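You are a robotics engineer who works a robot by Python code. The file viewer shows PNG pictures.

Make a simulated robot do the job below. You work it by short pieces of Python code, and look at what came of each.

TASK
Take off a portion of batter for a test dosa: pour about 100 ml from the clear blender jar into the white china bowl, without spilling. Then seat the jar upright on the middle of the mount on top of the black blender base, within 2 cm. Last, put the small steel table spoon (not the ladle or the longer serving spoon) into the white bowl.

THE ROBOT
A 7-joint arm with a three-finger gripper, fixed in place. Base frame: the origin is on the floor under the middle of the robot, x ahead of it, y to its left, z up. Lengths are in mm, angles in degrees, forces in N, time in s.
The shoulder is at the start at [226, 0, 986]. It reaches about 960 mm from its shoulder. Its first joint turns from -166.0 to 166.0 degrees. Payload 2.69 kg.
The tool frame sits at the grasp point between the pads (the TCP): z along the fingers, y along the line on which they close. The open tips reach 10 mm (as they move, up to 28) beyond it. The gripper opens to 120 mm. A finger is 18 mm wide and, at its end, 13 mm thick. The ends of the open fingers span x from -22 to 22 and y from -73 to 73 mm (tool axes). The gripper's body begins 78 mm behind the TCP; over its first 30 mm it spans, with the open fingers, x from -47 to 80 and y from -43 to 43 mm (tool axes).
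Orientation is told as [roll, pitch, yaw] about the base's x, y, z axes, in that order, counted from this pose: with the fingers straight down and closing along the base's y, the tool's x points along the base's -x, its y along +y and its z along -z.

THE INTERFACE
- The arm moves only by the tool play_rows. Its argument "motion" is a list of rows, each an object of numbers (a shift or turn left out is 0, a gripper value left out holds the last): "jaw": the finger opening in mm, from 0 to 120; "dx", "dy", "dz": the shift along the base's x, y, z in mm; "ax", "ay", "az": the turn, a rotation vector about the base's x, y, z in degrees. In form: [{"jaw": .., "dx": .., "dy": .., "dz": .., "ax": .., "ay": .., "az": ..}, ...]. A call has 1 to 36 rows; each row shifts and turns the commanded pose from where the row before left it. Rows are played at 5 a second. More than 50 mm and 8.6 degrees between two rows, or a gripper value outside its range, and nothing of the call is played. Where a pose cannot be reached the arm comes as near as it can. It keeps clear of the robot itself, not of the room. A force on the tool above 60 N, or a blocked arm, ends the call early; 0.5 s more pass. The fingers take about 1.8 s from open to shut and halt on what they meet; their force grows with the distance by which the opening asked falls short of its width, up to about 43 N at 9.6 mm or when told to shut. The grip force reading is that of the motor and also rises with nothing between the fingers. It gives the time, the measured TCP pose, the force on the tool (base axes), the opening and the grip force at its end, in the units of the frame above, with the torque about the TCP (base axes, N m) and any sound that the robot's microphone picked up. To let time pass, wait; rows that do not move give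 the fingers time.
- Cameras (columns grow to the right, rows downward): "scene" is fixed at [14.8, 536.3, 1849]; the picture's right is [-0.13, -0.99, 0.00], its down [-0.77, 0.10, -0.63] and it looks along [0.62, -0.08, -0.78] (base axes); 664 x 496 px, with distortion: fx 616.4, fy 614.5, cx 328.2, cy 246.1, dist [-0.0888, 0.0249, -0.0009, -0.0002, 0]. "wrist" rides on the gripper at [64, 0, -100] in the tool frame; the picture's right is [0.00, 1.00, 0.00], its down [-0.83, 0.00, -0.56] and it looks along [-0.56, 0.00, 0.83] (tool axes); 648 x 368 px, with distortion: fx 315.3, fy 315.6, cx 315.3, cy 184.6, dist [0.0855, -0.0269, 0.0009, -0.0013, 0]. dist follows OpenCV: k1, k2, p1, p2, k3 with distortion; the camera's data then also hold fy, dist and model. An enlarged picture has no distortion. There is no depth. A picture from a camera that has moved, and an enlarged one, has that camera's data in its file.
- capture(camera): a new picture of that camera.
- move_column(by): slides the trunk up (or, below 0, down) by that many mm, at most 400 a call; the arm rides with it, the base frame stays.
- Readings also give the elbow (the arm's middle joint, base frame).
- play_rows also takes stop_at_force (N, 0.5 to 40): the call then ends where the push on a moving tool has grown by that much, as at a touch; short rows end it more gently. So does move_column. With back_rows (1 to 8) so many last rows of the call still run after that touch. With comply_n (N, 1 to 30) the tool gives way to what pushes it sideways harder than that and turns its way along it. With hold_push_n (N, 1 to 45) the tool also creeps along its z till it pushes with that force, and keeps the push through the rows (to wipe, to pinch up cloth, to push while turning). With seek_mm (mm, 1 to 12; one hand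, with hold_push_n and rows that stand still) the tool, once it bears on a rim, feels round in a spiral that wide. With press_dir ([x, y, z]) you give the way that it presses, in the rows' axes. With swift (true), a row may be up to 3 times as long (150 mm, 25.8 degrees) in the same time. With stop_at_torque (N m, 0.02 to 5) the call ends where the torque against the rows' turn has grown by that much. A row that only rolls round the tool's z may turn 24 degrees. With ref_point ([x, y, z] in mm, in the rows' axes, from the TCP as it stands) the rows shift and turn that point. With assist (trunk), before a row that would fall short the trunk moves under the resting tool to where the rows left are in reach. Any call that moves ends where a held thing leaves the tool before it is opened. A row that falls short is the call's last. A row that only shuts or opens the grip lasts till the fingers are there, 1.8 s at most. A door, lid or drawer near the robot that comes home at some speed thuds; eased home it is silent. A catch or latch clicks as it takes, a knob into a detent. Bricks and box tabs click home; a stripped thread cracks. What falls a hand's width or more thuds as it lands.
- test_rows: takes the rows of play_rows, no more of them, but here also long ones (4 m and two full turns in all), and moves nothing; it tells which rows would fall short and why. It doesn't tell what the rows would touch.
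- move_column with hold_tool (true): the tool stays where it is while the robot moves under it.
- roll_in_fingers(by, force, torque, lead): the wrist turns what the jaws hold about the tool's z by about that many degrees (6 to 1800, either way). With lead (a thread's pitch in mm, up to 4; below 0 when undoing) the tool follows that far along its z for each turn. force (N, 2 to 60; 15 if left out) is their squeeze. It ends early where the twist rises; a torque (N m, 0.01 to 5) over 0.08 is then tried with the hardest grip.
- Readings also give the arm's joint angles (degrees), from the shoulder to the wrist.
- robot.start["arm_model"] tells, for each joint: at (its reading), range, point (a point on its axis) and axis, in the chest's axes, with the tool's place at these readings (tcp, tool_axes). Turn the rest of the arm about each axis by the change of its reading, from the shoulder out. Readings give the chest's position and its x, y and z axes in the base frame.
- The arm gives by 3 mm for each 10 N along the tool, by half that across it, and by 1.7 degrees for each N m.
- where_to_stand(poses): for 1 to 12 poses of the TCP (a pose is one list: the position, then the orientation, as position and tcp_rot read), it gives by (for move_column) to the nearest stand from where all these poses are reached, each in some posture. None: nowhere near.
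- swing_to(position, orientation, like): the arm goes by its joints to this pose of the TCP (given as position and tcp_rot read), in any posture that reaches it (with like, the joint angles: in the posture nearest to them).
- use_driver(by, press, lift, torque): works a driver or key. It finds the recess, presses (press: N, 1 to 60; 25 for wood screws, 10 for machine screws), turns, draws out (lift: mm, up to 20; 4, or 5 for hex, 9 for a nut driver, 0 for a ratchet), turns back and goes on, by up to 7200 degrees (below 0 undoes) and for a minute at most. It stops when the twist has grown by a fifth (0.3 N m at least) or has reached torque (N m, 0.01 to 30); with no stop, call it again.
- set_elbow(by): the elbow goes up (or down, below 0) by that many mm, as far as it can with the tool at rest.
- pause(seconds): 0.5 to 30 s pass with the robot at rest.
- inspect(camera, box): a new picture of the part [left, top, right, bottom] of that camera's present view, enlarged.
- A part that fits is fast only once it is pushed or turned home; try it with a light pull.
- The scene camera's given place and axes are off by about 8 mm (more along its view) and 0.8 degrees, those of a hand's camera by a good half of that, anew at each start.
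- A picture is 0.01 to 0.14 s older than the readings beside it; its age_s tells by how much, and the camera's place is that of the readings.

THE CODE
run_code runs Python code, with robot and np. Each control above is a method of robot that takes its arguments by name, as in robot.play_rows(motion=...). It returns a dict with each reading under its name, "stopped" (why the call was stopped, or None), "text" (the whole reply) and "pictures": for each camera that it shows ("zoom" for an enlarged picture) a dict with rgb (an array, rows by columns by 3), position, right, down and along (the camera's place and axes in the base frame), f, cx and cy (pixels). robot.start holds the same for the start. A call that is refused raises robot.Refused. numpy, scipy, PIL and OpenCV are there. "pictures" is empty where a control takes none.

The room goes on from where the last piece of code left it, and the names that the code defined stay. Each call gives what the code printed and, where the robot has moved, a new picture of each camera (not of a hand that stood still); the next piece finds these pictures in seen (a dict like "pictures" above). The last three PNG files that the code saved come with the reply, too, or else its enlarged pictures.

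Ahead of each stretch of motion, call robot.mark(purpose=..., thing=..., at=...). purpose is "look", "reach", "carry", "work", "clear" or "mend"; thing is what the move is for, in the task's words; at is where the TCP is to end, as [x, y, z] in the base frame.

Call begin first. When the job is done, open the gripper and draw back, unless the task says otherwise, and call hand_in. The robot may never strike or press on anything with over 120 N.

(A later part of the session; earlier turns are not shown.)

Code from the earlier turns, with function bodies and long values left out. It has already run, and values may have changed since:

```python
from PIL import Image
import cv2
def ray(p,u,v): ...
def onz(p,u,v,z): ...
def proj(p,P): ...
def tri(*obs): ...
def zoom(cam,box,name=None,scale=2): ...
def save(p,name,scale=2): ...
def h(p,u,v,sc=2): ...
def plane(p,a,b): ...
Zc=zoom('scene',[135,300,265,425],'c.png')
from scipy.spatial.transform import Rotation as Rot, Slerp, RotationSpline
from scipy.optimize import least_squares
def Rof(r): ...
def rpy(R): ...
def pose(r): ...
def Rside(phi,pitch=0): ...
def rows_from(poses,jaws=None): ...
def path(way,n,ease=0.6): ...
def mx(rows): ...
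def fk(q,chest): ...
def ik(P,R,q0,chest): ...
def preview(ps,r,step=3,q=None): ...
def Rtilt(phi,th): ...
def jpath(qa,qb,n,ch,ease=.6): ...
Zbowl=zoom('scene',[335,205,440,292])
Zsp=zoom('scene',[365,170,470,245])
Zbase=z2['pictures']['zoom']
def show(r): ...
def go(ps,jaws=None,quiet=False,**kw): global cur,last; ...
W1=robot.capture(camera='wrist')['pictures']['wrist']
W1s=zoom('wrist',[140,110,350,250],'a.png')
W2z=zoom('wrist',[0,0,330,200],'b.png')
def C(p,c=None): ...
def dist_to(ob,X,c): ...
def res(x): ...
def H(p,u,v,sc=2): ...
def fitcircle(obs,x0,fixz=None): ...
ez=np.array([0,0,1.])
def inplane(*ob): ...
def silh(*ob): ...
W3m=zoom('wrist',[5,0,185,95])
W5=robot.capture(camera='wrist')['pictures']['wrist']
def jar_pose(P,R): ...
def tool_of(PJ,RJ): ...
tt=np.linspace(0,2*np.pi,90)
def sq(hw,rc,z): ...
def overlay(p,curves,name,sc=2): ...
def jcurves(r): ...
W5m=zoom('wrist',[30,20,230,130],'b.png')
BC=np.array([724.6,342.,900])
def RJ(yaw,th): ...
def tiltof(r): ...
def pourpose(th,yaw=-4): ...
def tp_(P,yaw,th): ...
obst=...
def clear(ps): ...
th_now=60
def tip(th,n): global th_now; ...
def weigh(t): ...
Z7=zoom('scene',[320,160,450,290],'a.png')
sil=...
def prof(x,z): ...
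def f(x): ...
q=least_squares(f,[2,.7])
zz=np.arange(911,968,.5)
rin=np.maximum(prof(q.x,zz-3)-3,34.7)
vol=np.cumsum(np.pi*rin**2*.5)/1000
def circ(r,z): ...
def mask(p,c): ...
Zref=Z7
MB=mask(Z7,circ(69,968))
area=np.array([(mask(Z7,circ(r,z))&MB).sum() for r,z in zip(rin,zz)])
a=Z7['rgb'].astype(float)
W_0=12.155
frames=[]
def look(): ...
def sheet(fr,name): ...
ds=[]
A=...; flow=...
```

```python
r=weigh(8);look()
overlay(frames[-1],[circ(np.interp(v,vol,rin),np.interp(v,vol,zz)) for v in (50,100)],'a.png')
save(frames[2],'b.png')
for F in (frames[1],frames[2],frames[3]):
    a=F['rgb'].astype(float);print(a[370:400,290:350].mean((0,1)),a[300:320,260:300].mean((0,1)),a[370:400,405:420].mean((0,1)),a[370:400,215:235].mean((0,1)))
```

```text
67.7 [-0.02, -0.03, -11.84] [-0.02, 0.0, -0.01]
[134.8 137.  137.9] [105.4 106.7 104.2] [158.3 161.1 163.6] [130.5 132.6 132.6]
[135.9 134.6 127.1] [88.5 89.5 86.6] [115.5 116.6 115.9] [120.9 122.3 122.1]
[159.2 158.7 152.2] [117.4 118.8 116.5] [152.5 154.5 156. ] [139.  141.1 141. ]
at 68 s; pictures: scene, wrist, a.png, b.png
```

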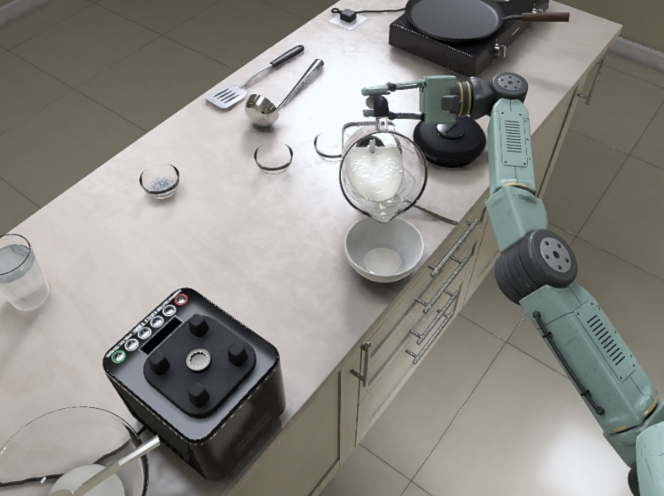

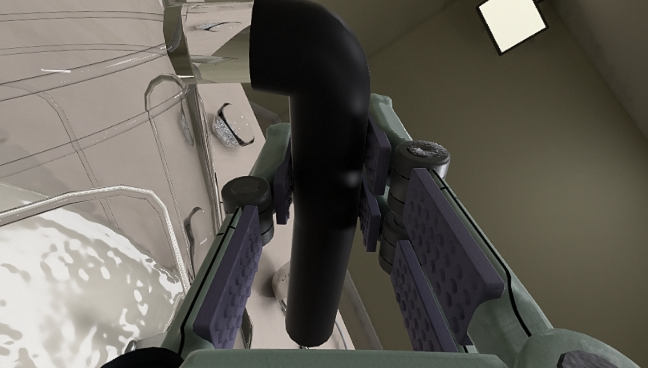

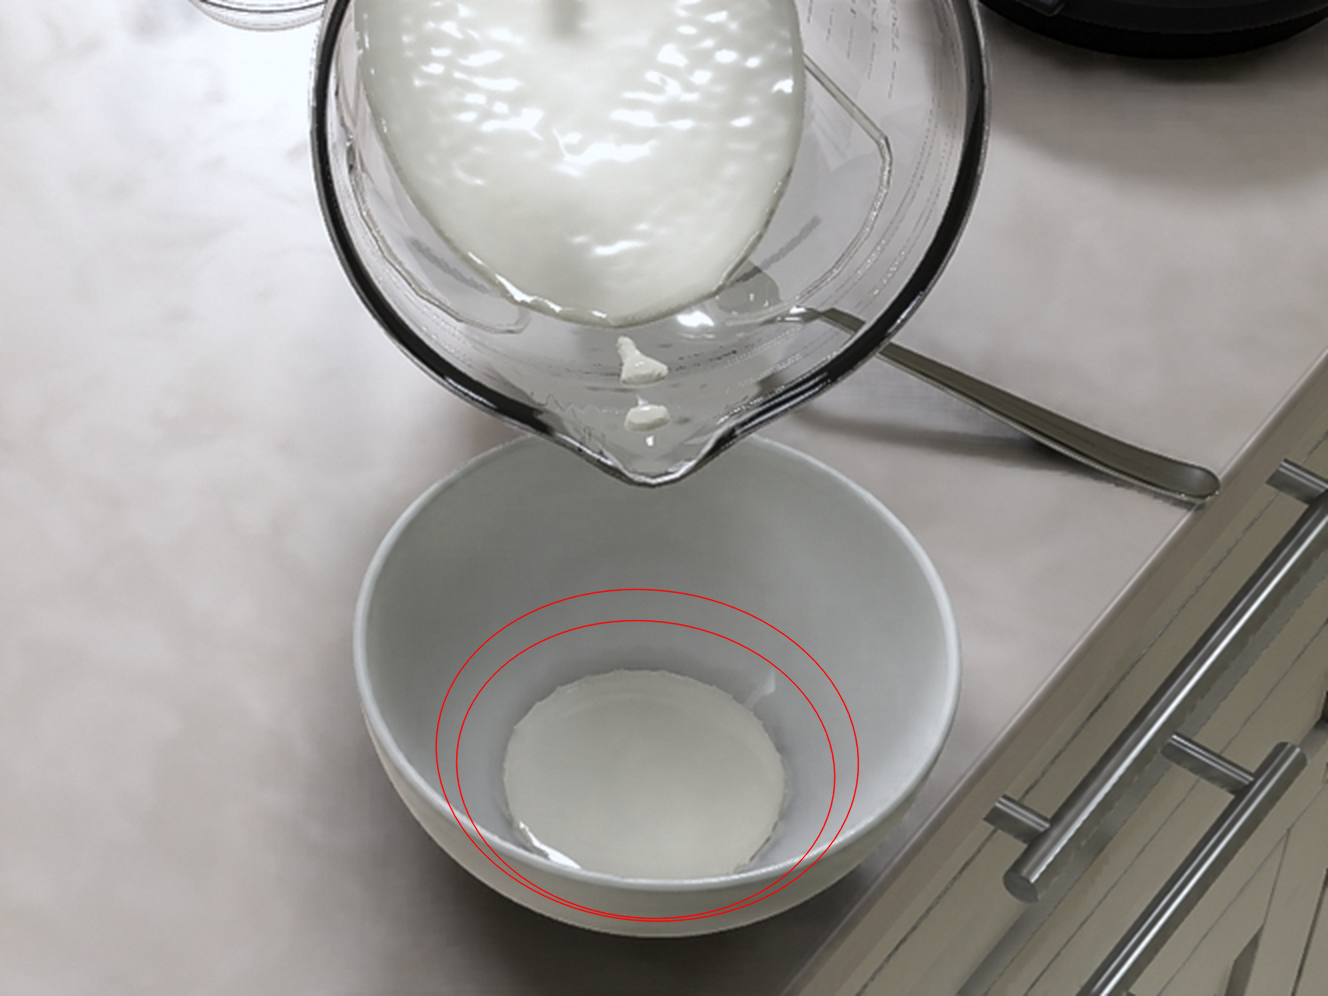

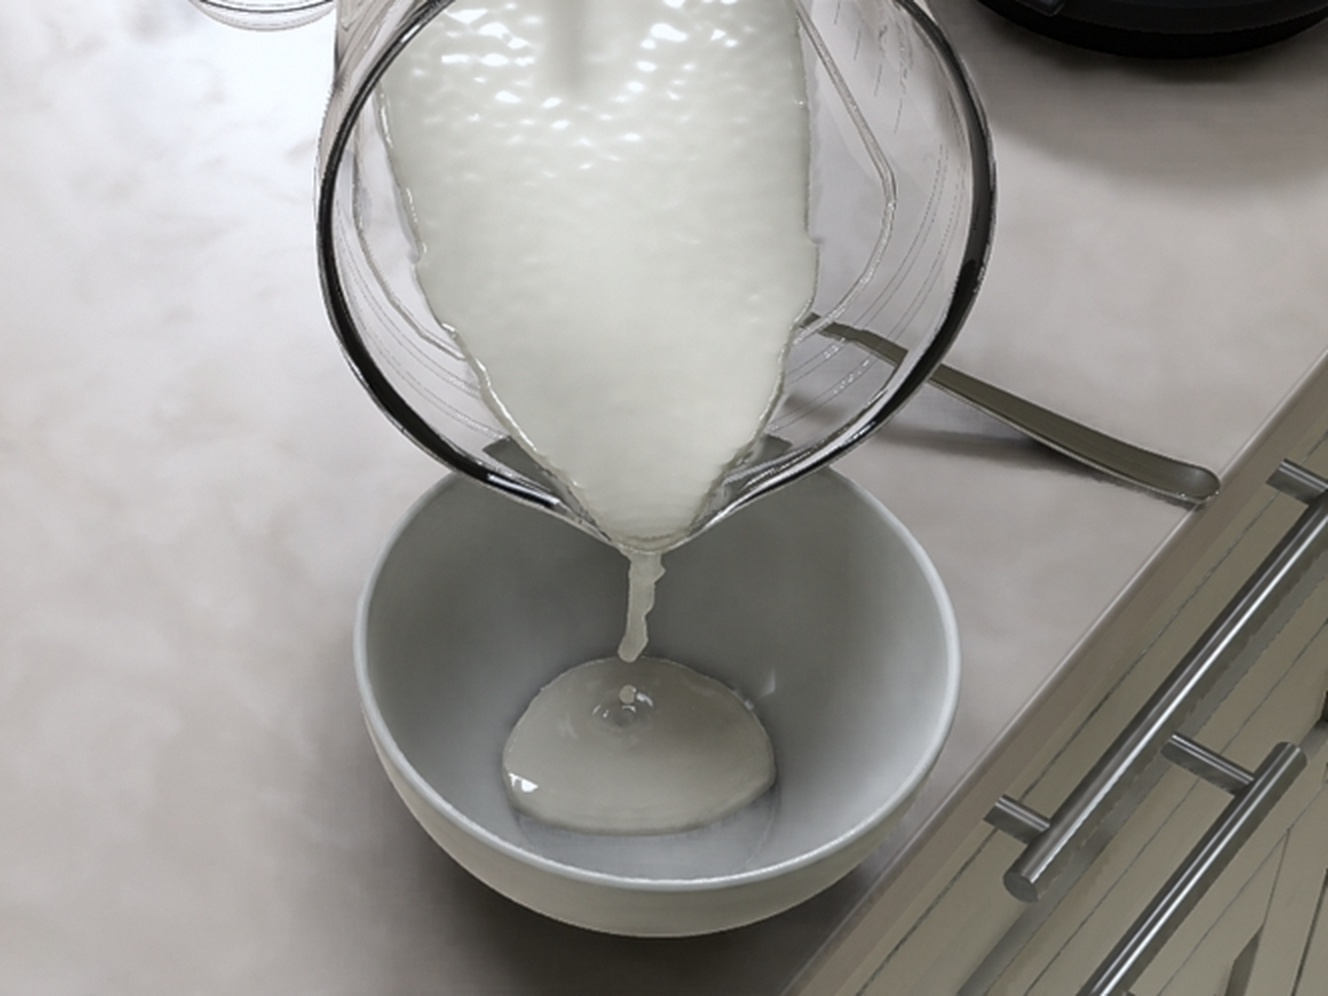

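```python
from scipy import ndimage as ni
def pool(Z):
    a=cv2.GaussianBlur(Z['rgb'].astype(np.float32),(0,0),1.6)
    a*=Zref['rgb'][300:450,20:120].mean((0,1))/a[300:450,20:120].mean((0,1))
    y=(a[...,0]-a[...,2])
    m=(y>4.2)&MB
    m=cv2.morphologyEx(m.astype(np.uint8),cv2.MORPH_CLOSE,np.ones((3,3),np.uint8));m=ni.binary_fill_holes(m)
    m=cv2.morphologyEx(m.astype(np.uint8),cv2.MORPH_OPEN,cv2.getStructuringElement(cv2.MORPH_ELLIPSE,(31,31)))
    l,n=ni.label(m);k=l[385,322]
    m=(l==k) if k else np.zeros_like(MB)
    return m,y
ims=[]
for F in frames[1:4]:
    m,y=pool(F);print(m.sum(),m[360:400].sum(1).max())
    im=np.clip(y*14+80,0,255).astype(np.uint8);im=np.dstack([im]*3);im[m^ni.binary_erosion(m)]=(255,0,0);ims.append(im[200:480,130:530])
Image.fromarray(np.hstack(ims)).save('a.png')
for r_,z_ in [(36,912),(45,918),(48,921),(50,923),(52,925),(55,929)]:
    m=mask(Z7,circ(r_,z_))&MB;print(r_,z_,m.sum(),m[360:400].sum(1).max())
```

```text
0 0
16238 131
11236 140
36 912 11466 143
45 918 17181 179
48 921 19561 192
50 923 21172 200
52 925 22843 208
55 929 25753 221
at 68 s; pictures: a.png
```

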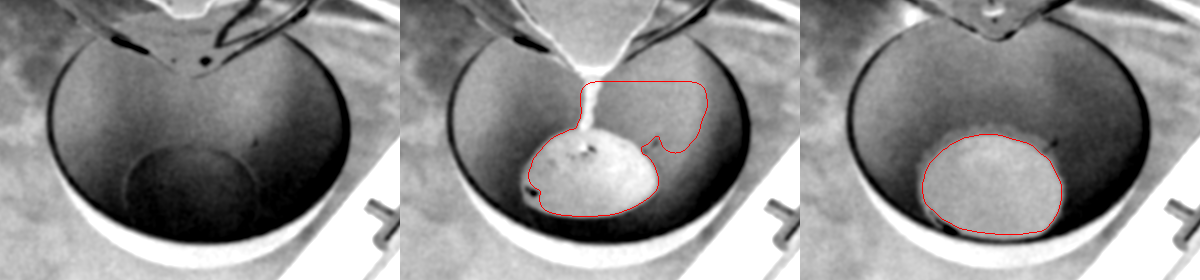

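```python
robot.mark(purpose='work',thing='clear blender jar',at=pourpose(74)[0].tolist())
ds=[];vs=[]
def monitor(n):
    for i in range(n):
        r=robot.pause(seconds=1);Z=zoom('scene',[320,160,450,290]);frames.append(Z)
        m,_=pool(Z);w=int(m[368:400].sum(1).max());ds.append(W_0+r['mean force'][2])
        Vv=np.interp(w,[140,179,192,200,208,221],[22,54,74,90,106,140]);Vf=np.mean(ds[-3:])/.0105;vs.append(Vv)
        print(r['time'],'w',w,'area',m.sum(),'Vv',round(Vv),'drop',round(ds[-1],2),'Vf',round(Vf))
        if .65*Vv+.35*Vf>=95 or Vv>=112 or Vf>=125:
            tip(58,6);return True
        if len(vs)>6 and vs[-1]-vs[-4]<2: return False
    return False
tip(74,9);done=monitor(16);print(done)
sheet(frames,'a.png')
```

```text
None 69.8 (73.8, array([732.4, 342.3, 994.4])) [-0.9, -0.5, -12.5]
71.0 w 154 area 21129 Vv 33 drop 0.34 Vf 33
72.7 w 167 area 22449 Vv 44 drop 0.64 Vf 47
74.4 w 182 area 23725 Vv 59 drop 0.73 Vf 55
76.1 w 182 area 23739 Vv 59 drop 0.79 Vf 69
77.8 w 192 area 24541 Vv 74 drop 0.93 Vf 78
79.4 w 194 area 24980 Vv 78 drop 0.77 Vf 80
81.1 w 197 area 24806 Vv 84 drop 0.84 Vf 81
82.7 w 198 area 25301 Vv 86 drop 1.25 Vf 91
84.5 w 205 area 26029 Vv 100 drop 1.24 Vf 106
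None 86.6 (58.4, array([ 734.4,  341.6, 1023.5])) [-0.2, 0.1, -11.0]
True
at 87 s; pictures: scene, wrist, a.png
```

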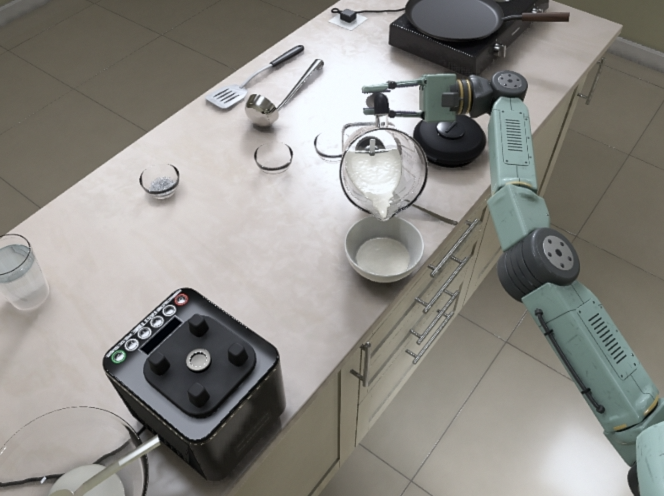

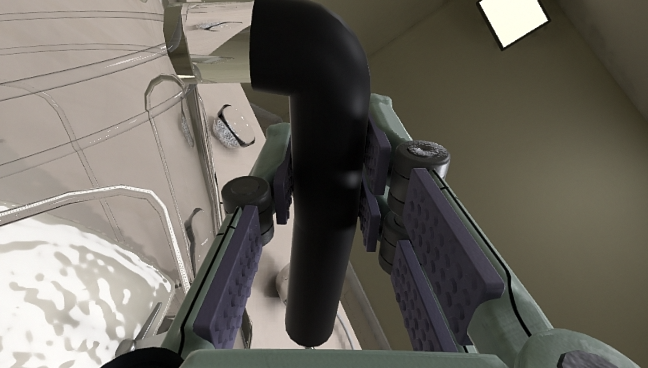

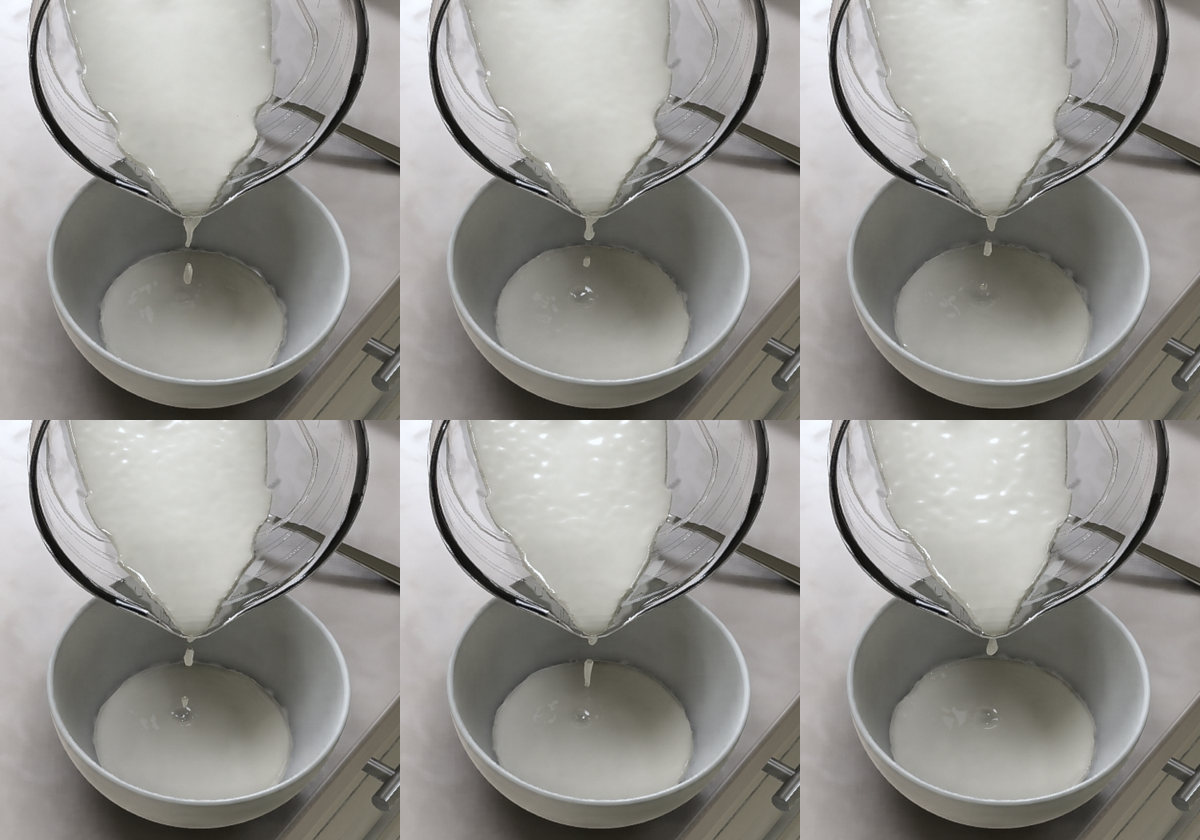

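```python
r7=weigh(12);look()
overlay(frames[-1],[circ(52,925)],'a.png')
print((W_0+r7['mean force'][2]))
print('coupler',tri(H(Zc,657,468),H(W2z,617,47),H(W3m,808,139),H(W5m,666,322)))
print('post',tri(H(Zc,955,382),H(W5m,270,297)),tri(H(Zc,637,705),H(W5m,440,173)))
print('post foot',tri(H(Zc,1049,445),H(W3m,238,340)))
for z in (1092,1095,1098):
    print(z,[onz(*H(Zc,*uv),z) for uv in [(1049,445),(662,848),(662,294),(436,512)]])
```

```text
101.5 [-0.03, -0.02, -11.02] [-0.01, 0.0, -0.01]
1.1349999999999998
coupler (array([ 444.1,  657.9, 1106.5]), [3.8358520374538116, 4.35085089486934, 3.257798751103204, 4.703871210578888])
post (array([ 447. ,  606.7, 1120.4]), [1.2473525256351927, 1.2473525256348161]) (array([ 391.4,  659.7, 1121.3]), [2.721922532404076, 2.7219225324039726])
post foot (array([ 446.1,  593.3, 1096.7]), [0.8483315050008291, 0.8483315050009336])
1092 [array([ 449.2,  594.5, 1092. ]), array([ 381.,  663., 1092.]), array([ 489.8,  663.5, 1092. ]), array([ 450.2,  703.2, 1092. ])]
1095 [array([ 447.5,  594.2, 1095. ]), array([ 379.5,  662.5, 1095. ]), array([ 487.9,  663. , 1095. ]), array([ 448.5,  702.5, 1095. ])]
1098 [array([ 445.8,  594. , 1098. ]), array([ 378.1,  662. , 1098. ]), array([ 486.1,  662.5, 1098. ]), array([ 446.7,  701.8, 1098. ])]
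at 101 s; pictures: scene, wrist, a.png
```

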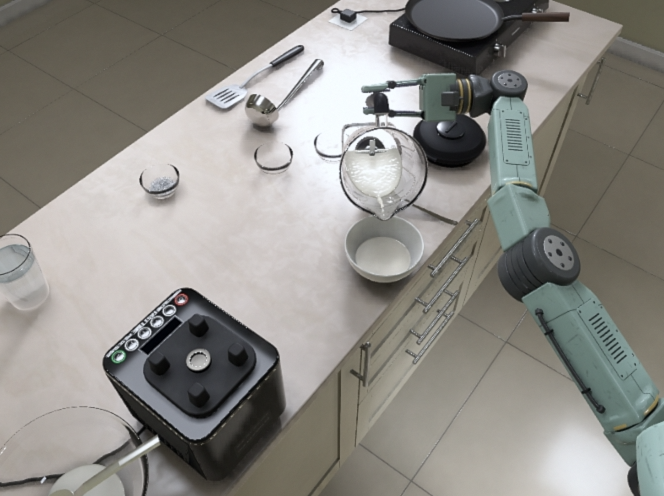

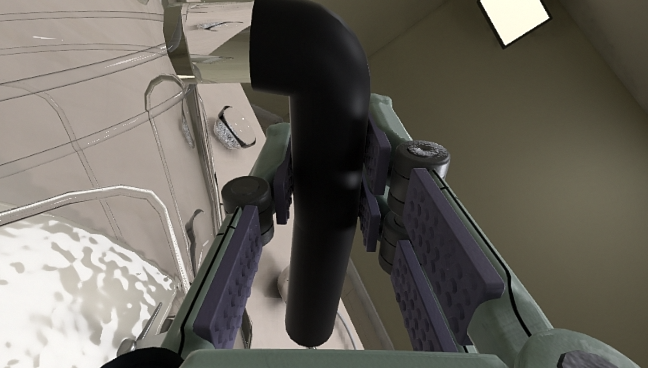

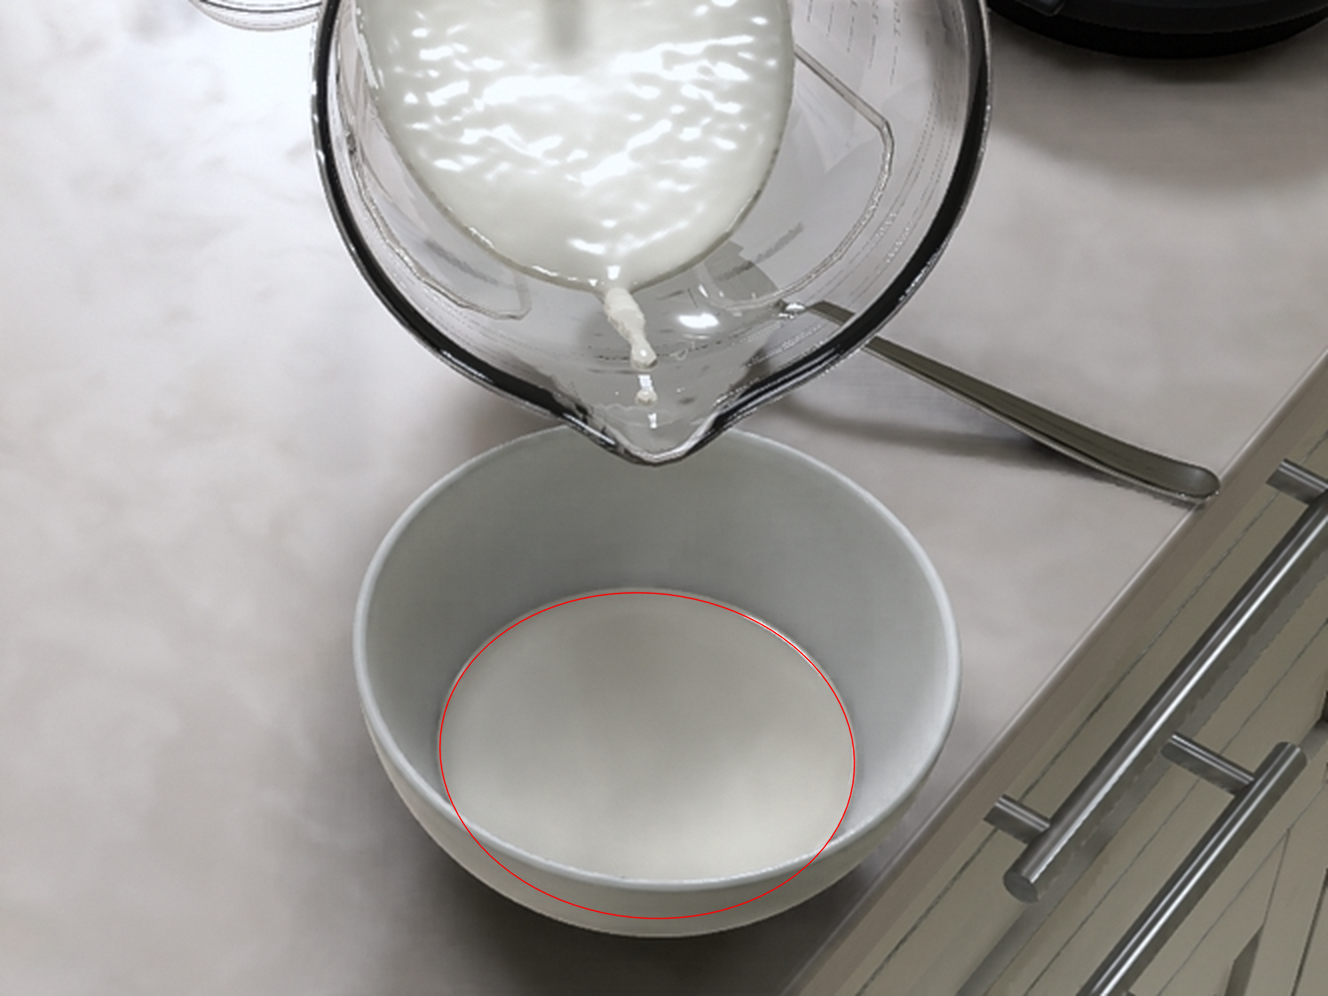

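```python
MC=np.array([446.,661.3,1096.5])
hover=tool_of(MC+[0,0,36],RJ(-45,0));print(hover[0])
p8=path([cur,tp_([868,395,1250],-6,36),tp_([740,490,1325],-19,8),tp_([580,560,1328],-39,0),hover],30,0.9)
obst['base']=(455,672,125,1122)
cl=clear(p8[:-5]);print(cl,mx(rows_from(p8)))
seat=tool_of(MC+[0,0,-5],RJ(-45,0))
back=(seat[0]-110*seat[1][:,2],seat[1])
t=robot.test_rows(motion=rows_from(p8+[seat,back]))['text'];print(t)
preview(p8+[seat,back],r7,4)
if 'every row' in t and cl['bowl']>24 and cl['base']>20:
    robot.mark(purpose='carry',thing='clear blender jar',at=tool_of(MC,RJ(-45,0))[0].tolist())
    r8=go(p8)
    PJ,Rj=jar_pose(*pose(r8));print(PJ,Rot.from_matrix(Rj).as_euler('ZYX',degrees=True))
    Z8=zoom('scene',[60,190,290,430]);overlay(Z8,jcurves(r8),'a.png')
    Z8b=zoom('scene',[125,285,265,425],'b.png')
    W8=robot.capture(camera='wrist')['pictures']['wrist'];save(W8,'c.png')
```

```text
[ 532.1  577.7 1304.1]
{'bowl': 32, 'g1': 111, 'g2': 35, 'spoon': 18, 'base': 23, 'counter': 25} (np.float64(35.85956148056538), np.float64(5.982178880819729))
every row is in reach
0 [ 899.7  331.5 1165.9] [-32.5 113.3 105.   48.2 -26.1 -99.7  40.3] el [ 528.5  151.6 1118.6] wr [ 882.9   96.7 1165.5] 0.0
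4 [ 898.5  338.5 1176.7] [-32.7 114.1 105.1  47.2 -26.7 -98.4  43.7] el [ 526.3  151.7 1123.2] wr [ 880.9  103.7 1176.2] 0.0
8 [ 888.   364.1 1213.5] [-34.5 117.2 105.4  45.3 -29.  -94.5  55.5] el [ 514.8  156.9 1140.8] wr [ 868.1  129.5 1213.3] 0.0
12 [ 847.7  417.2 1272.7] [-45.3 124.  102.8  51.6 -34.6 -88.2  76.4] el [ 465.7  191.8 1179.6] wr [ 815.3  184.  1272.1] 0.0
16 [ 743.5  488.  1324.8] [-76.2 124.   77.7  74.6 -34.9 -79.3 103.8] el [ 331.7  278.4 1192.4] wr [ 668.1  265.  1324.7] 0.0
20 [ 632.   539.5 1327.7] [-104.   117.6   62.6   90.5  -45.3  -60.4  120.3] el [ 182.9  310.6 1166.1] wr [ 504.9  341.4 1328. ] 0.0
24 [ 561.   567.3 1322.7] [-115.9  110.5   56.2   93.3  -57.5  -47.9  135.7] el [ 110.1  310.8 1129.2] wr [ 405.   390.9 1322.7] 0.0
28 [ 535.9  576.4 1306.6] [-119.8  106.8   55.3   94.9  -62.4  -43.8  141.9] el [  85.   309.4 1108. ] wr [ 370.5  408.9 1306.6] 0.0
32 [ 454.2  500.  1263.1] [-135.4   98.4   48.4  116.6  -63.7  -47.7  138.2] el [  -4.6  267.3 1060.3] wr [ 287.4  333.9 1263.2] 0.0
{'stopped': None, 'time': 108.6, 'position': [532.7, 578.2, 1302.6], 'tcp_rot': [-90.2, 86.8, 134.7], 'contact_force': [1.0, 0.2, -11.3], 'wrist_torque': [-0.78, -0.78, 0.0], 'width': 25.9, 'gripper_force': 43.0, 'joint angles': [-109.2, 93.9, 42.2, 95.1, -54.9, -57.1, 153.6], 'elbow': [131.0, 345.4, 1038.1], 'chest position': [126.1, -0.4, 985.6]}
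["joints allow a turn about the tool's z of: [20.0, -360.0]"]
[ 446.9  661.6 1130.8] [-45.   -0.1   0. ]
at 110 s; pictures: scene, wrist, a.png, b.png, c.png
```

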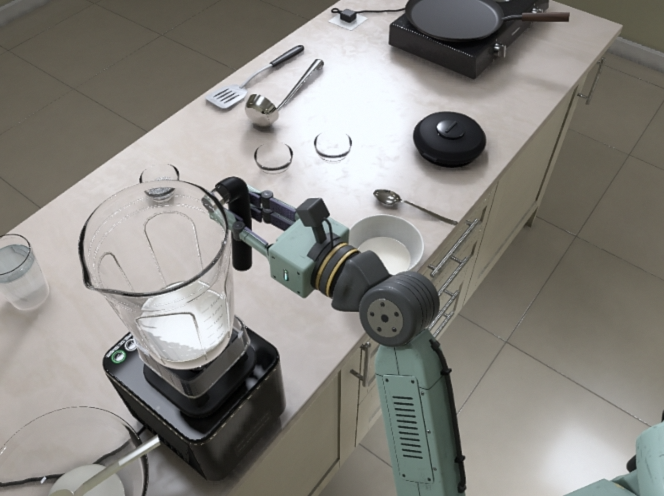

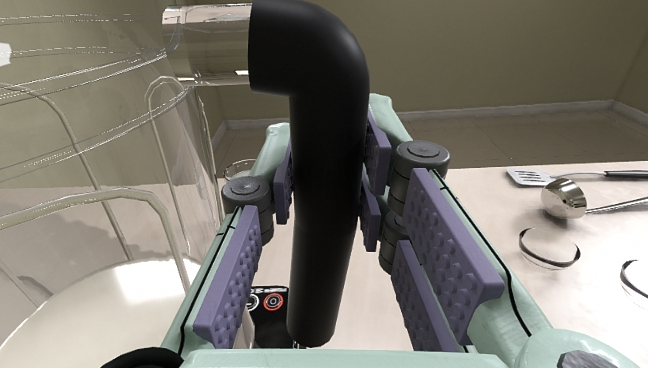

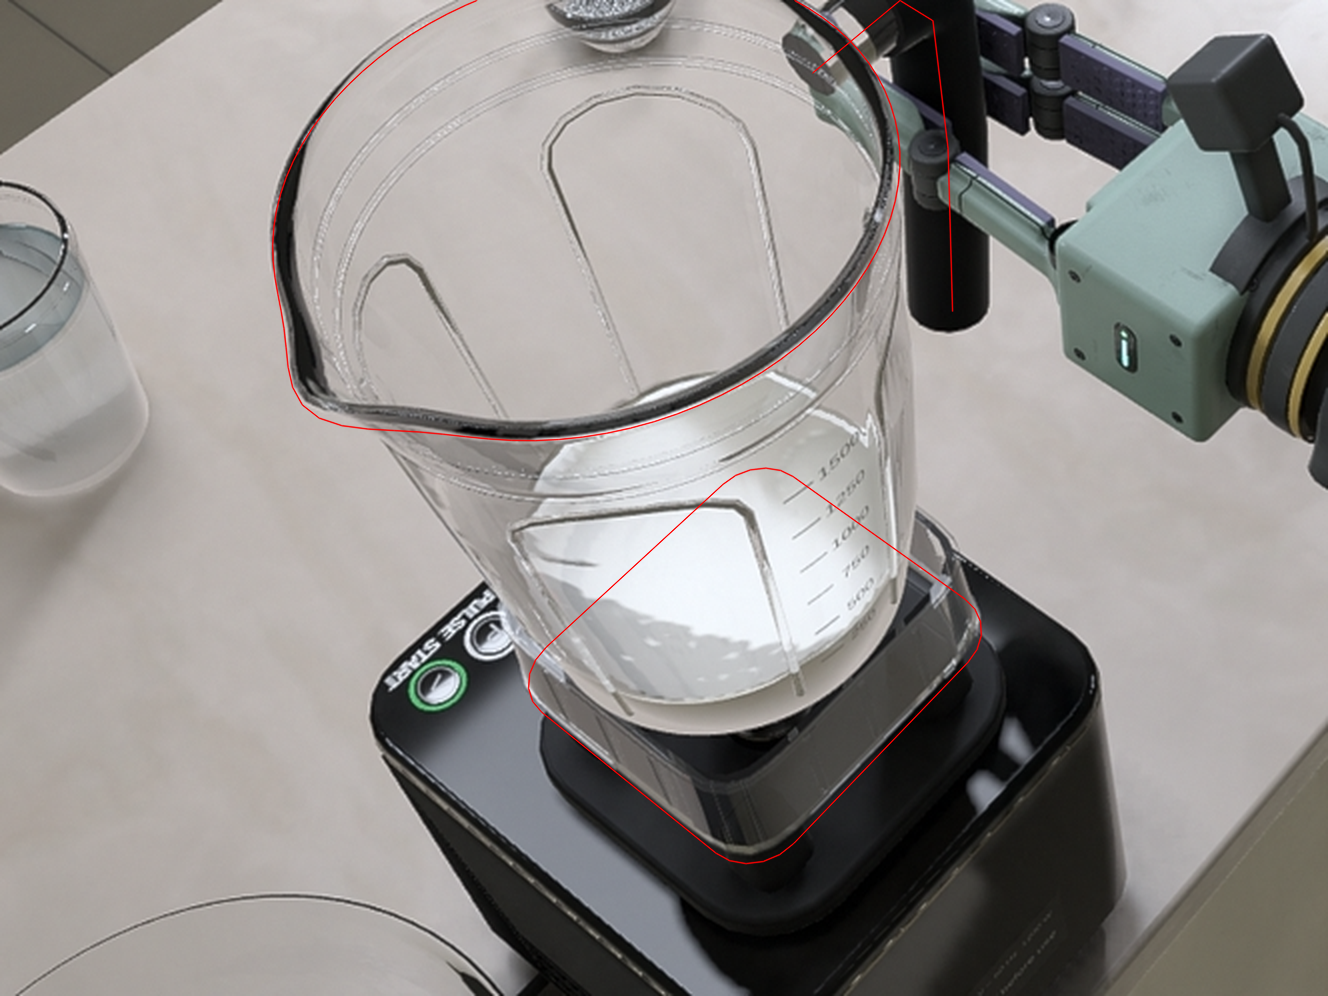

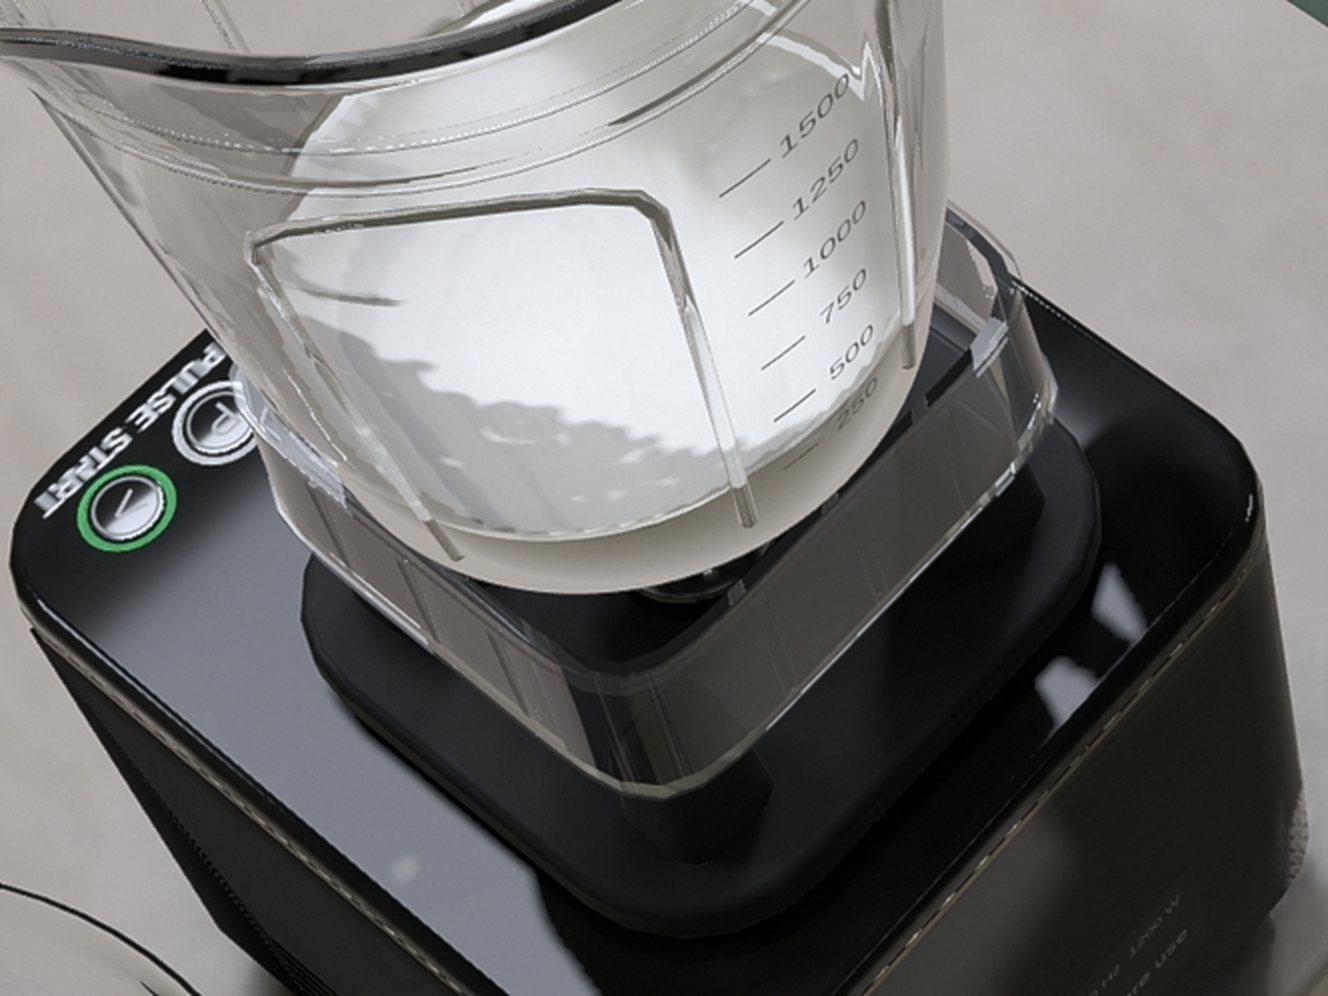

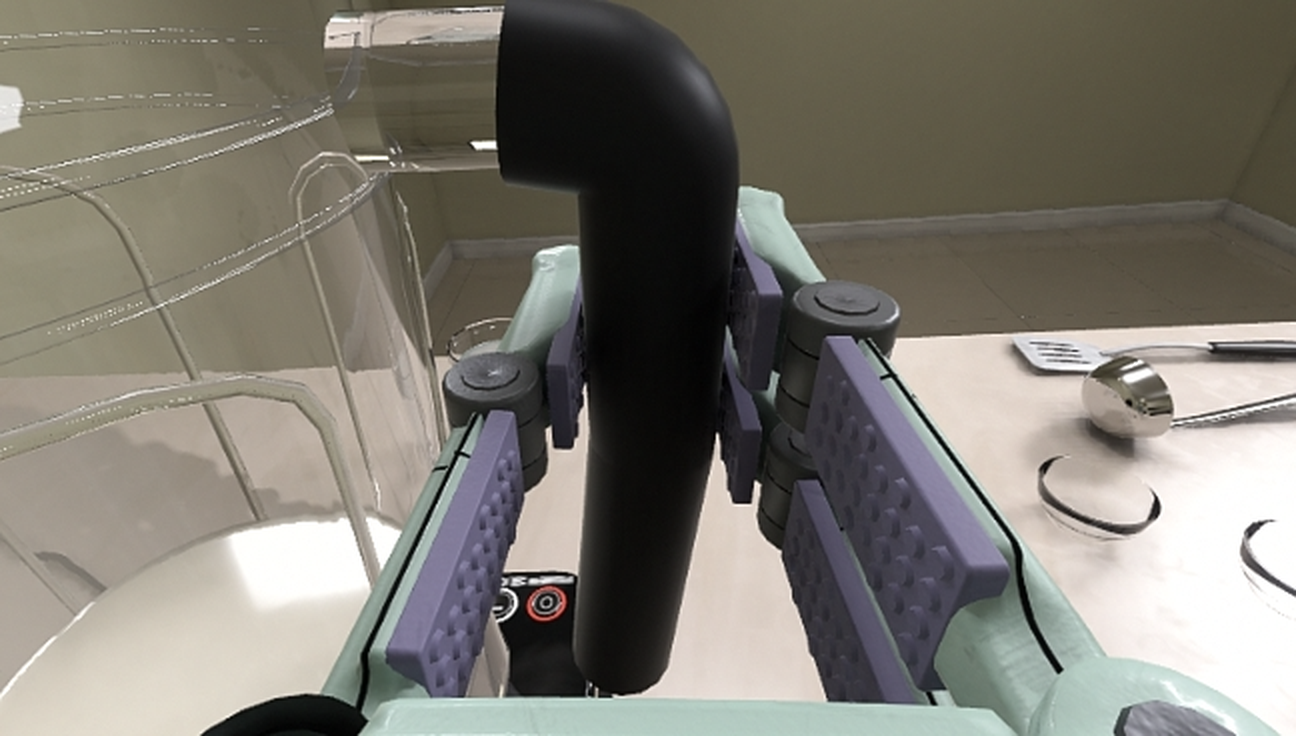

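```python
e1=np.array([1,1,0])/2**.5;e2=np.array([-1,1,0])/2**.5
def mm(p,uv,z): X=onz(*H(p,*uv),z)-MC;return np.array([X@e1,X@e2])
print('skirt near side',[mm(Z8b,uv,1131) for uv in [(745,756),(880,617),(1015,478)]])
print('skirt left side',[mm(Z8b,uv,1131) for uv in [(320,560),(450,672),(580,779)]])
print('skirt corners',[mm(Z8b,uv,1131) for uv in [(1057,390),(274,500),(655,800)]])
print('pad',[mm(Zc,uv,1095) for uv in [(1060,570),(790,860),(540,890),(285,680),(800,160),(1060,345),(400,300)]])
print('posts',[mm(Zc,uv,1121) for uv in [(642,158),(955,382),(637,705),(322,458)]])
print('red button',tri(H(Zbase,307,65,1),H(W8,547,603)),tri(H(Zbase,307,65,1),H(W5,538,196)),tri(H(W8,547,603),H(W5,538,196)))
```

```text
skirt near side [array([-54.7,  35.9]), array([-54.9,   0.5]), array([-55. , -36.5])]
skirt left side [array([37.4, 56.1]), array([ 0.7, 57.1]), array([-34.1,  57.4])]
skirt corners [array([-48.4, -55.7]), array([54.1, 52.9]), array([-47.9,  51.9])]
pad [array([-64.6, -31.3]), array([-64.8,  36.3]), array([-35.2,  65.6]), array([27.7, 65.6]), array([ 31. , -64.6]), array([-34.2, -64.8]), array([68. ,  1.5])]
posts [array([ 39.3, -38. ]), array([-37. , -38.7]), array([-36.7,  38.2]), array([39.6, 38.5])]
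red button (array([ 563.3,  691.3, 1085.8]), [0.5330474566231357, 0.533047456622773]) (array([ 564.7,  691.7, 1084.1]), [0.4724799787688755, 0.47247997876896924]) (array([ 563.7,  692.4, 1083.5]), [0.08589481519627266, 0.08589481519635256])
at 110 s; pictures: none, as the robot has not moved
```

```python
P0=cur[0].copy()
zs=[0,3,8,13,18,23,27,30,32,34,35.5,37,38.5,40,41.5]
p9=[(P0-ez*z-e1*1.0*min(z/8,1),cur[1]) for z in zs]
r9=go(p9,stop_at_force=7)
PJ,Rj=jar_pose(*pose(r9));print(PJ,Rot.from_matrix(Rj).as_euler('ZYX',degrees=True))
Z9=zoom('scene',[125,285,265,425],'b.png')
```

```text
{'stopped': "stopped in row 13: the force on the tool changed by as much as was asked; the commanded pose now lies on the row's line, as far along as the tool got", 'time': 113.0, 'position': [532.6, 575.7, 1268.9], 'tcp_rot': [-89.2, 86.2, 135.4], 'contact_force': [0.2, -0.4, -6.3], 'wrist_torque': [-0.41, -0.98, 0.05], 'width': 25.9, 'gripper_force': 43.0, 'joint angles': [-110.6, 89.6, 43.7, 99.7, -52.3, -56.3, 152.9], 'elbow': [122.8, 345.8, 1008.0], 'chest position': [126.0, -0.5, 985.5]}
["joints allow a turn about the tool's z of: [30.0, -360.0]", "stopped in row 13: the force on the tool changed by as much as was asked; the commanded pose now lies on the row's line, as far along as the tool got"]
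[ 445.8  660.7 1098.4] [-45.3   0.5  -0. ]
at 113 s; pictures: scene, wrist, b.png
```

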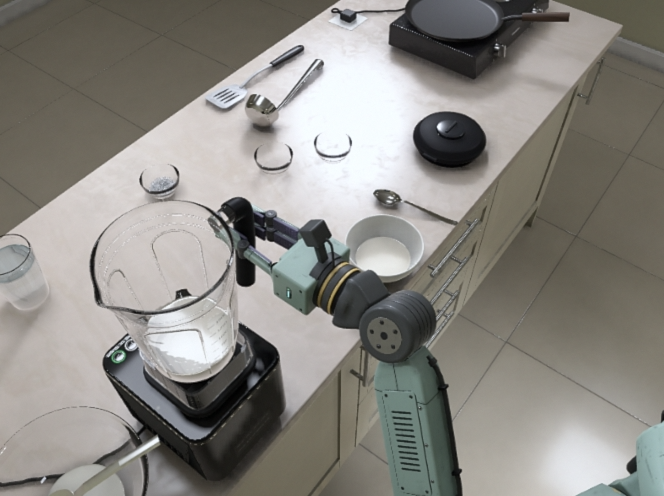

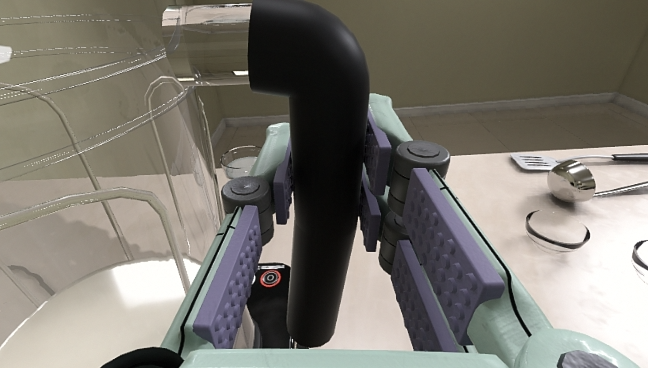

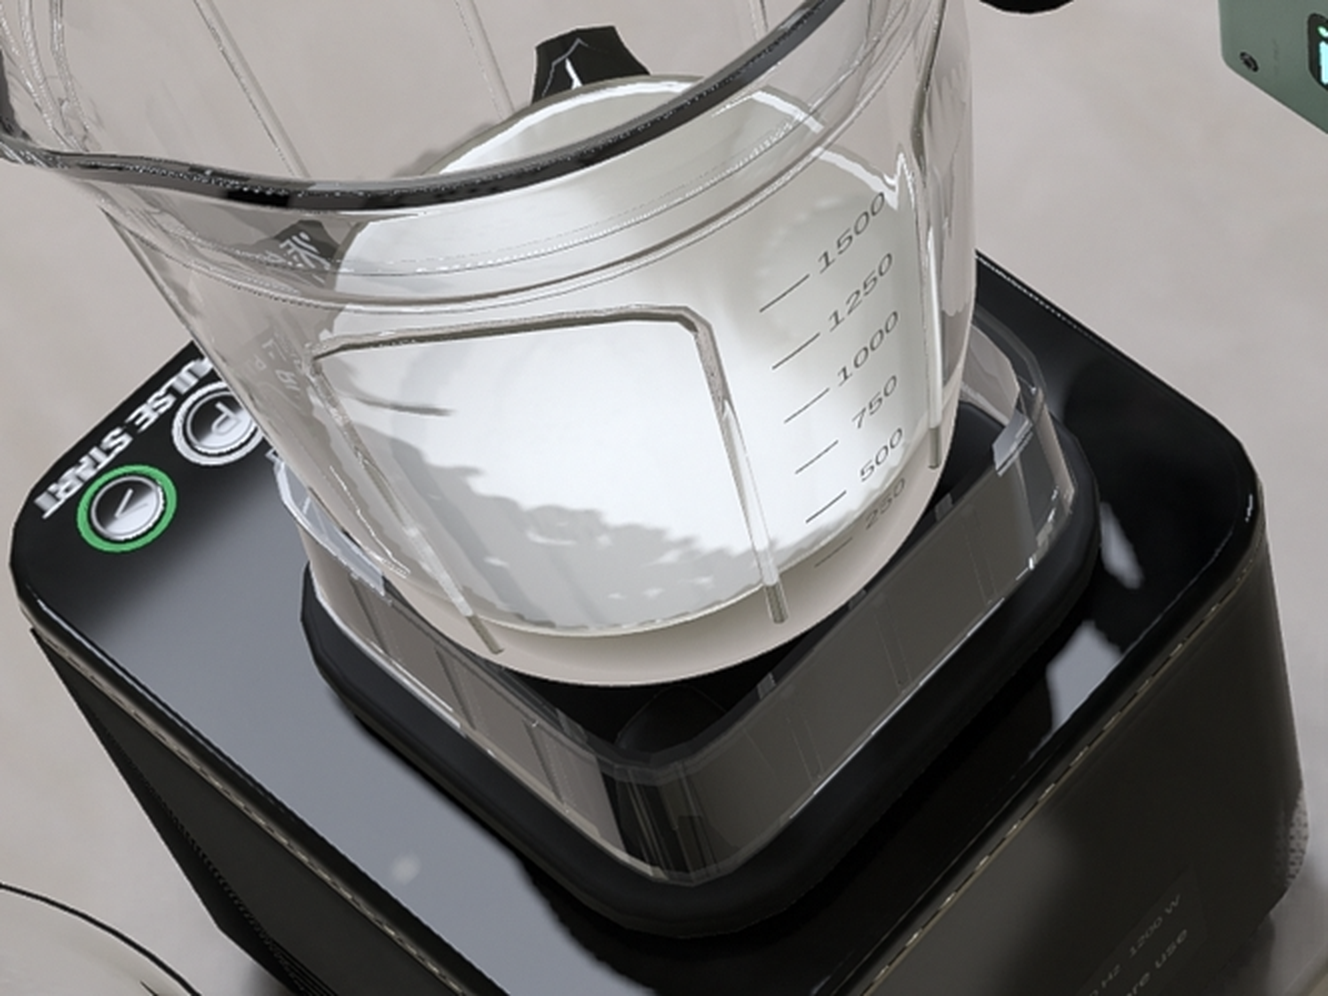

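```python
r=go([cur,(cur[0]-[0,0,1.2],cur[1])])
robot.mark(purpose='clear',thing='clear blender jar',at=(cur[0]-70*cur[1][:,2]).tolist())
r10=robot.play_rows(motion=[{'jaw':34},{'jaw':46}]);show(r10)
Z10=zoom('scene',[125,285,265,425],'b.png')
ST=np.array([911.7,325.9,914.9]);SN=np.array([878.5,275,915.5]);SE=onz(*H(Zsp,1172,702),904);print(SE)
sd=(ST-SE)*[1,1,0];print(np.linalg.norm(sd));sd/=np.linalg.norm(sd);sn=np.array([-sd[1],sd[0],0]);print(np.degrees(np.arctan2(sd[1],sd[0])),(SN-ST)@sn)
o_,d1=ray(*H(W1s,780,363));o_,d2=ray(*H(W1s,170,578));n=np.cross(d1,d2)
for uv in [(500,422),(600,467),(700,516),(800,565),(900,614),(1000,658)]:
    oo,d=ray(*H(Zsp,*uv));X=oo+d*((o_-oo)@n)/(d@n);print(X,round((ST-X)@sd),round((X-ST)@sn,1))
```

```text
{'stopped': None, 'time': 113.3, 'position': [532.6, 575.8, 1268.9], 'tcp_rot': [-89.3, 86.2, 135.4], 'contact_force': [0.1, -1.3, -6.7], 'wrist_torque': [-0.79, -0.74, 0.03], 'width': 25.9, 'gripper_force': 43.4, 'joint angles': [-110.6, 89.6, 43.7, 99.7, -52.2, -56.3, 152.9], 'elbow': [122.8, 345.8, 1008.0], 'chest position': [126.0, -0.6, 985.6]}
["joints allow a turn about the tool's z of: [30.0, -360.0]"]
{'stopped': None, 'time': 115.8, 'position': [532.7, 577.6, 1267.7], 'tcp_rot': [-86.1, 86.8, 139.0], 'contact_force': [0.2, -0.7, -0.6], 'wrist_torque': [0.03, 0.02, -0.02], 'width': 45.9, 'gripper_force': 0.0, 'joint angles': [-110.3, 89.5, 43.8, 99.6, -51.6, -56.7, 152.0], 'elbow': [122.0, 347.8, 1008.4], 'chest position': [125.8, -0.9, 985.6]}
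['mean force: [-0.28, 0.0, -1.18]', "joints allow a turn about the tool's z of: [30.0, -360.0]"]
[808.5 168.4 904. ]
188.28731424543565
56.764588819250534 -0.12795149195817887
[872.1 267.8 917.8] 70 1.3
[862.6 252.6 914.8] 88 0.9
[853.2 237.5 910.7] 106 0.5
[843.8 222.3 906.6] 124 -0.0
[834.5 207.2 902.6] 142 -0.5
[825.1 192.3 899.9] 159 -0.8
at 116 s; pictures: scene, wrist, b.png
```

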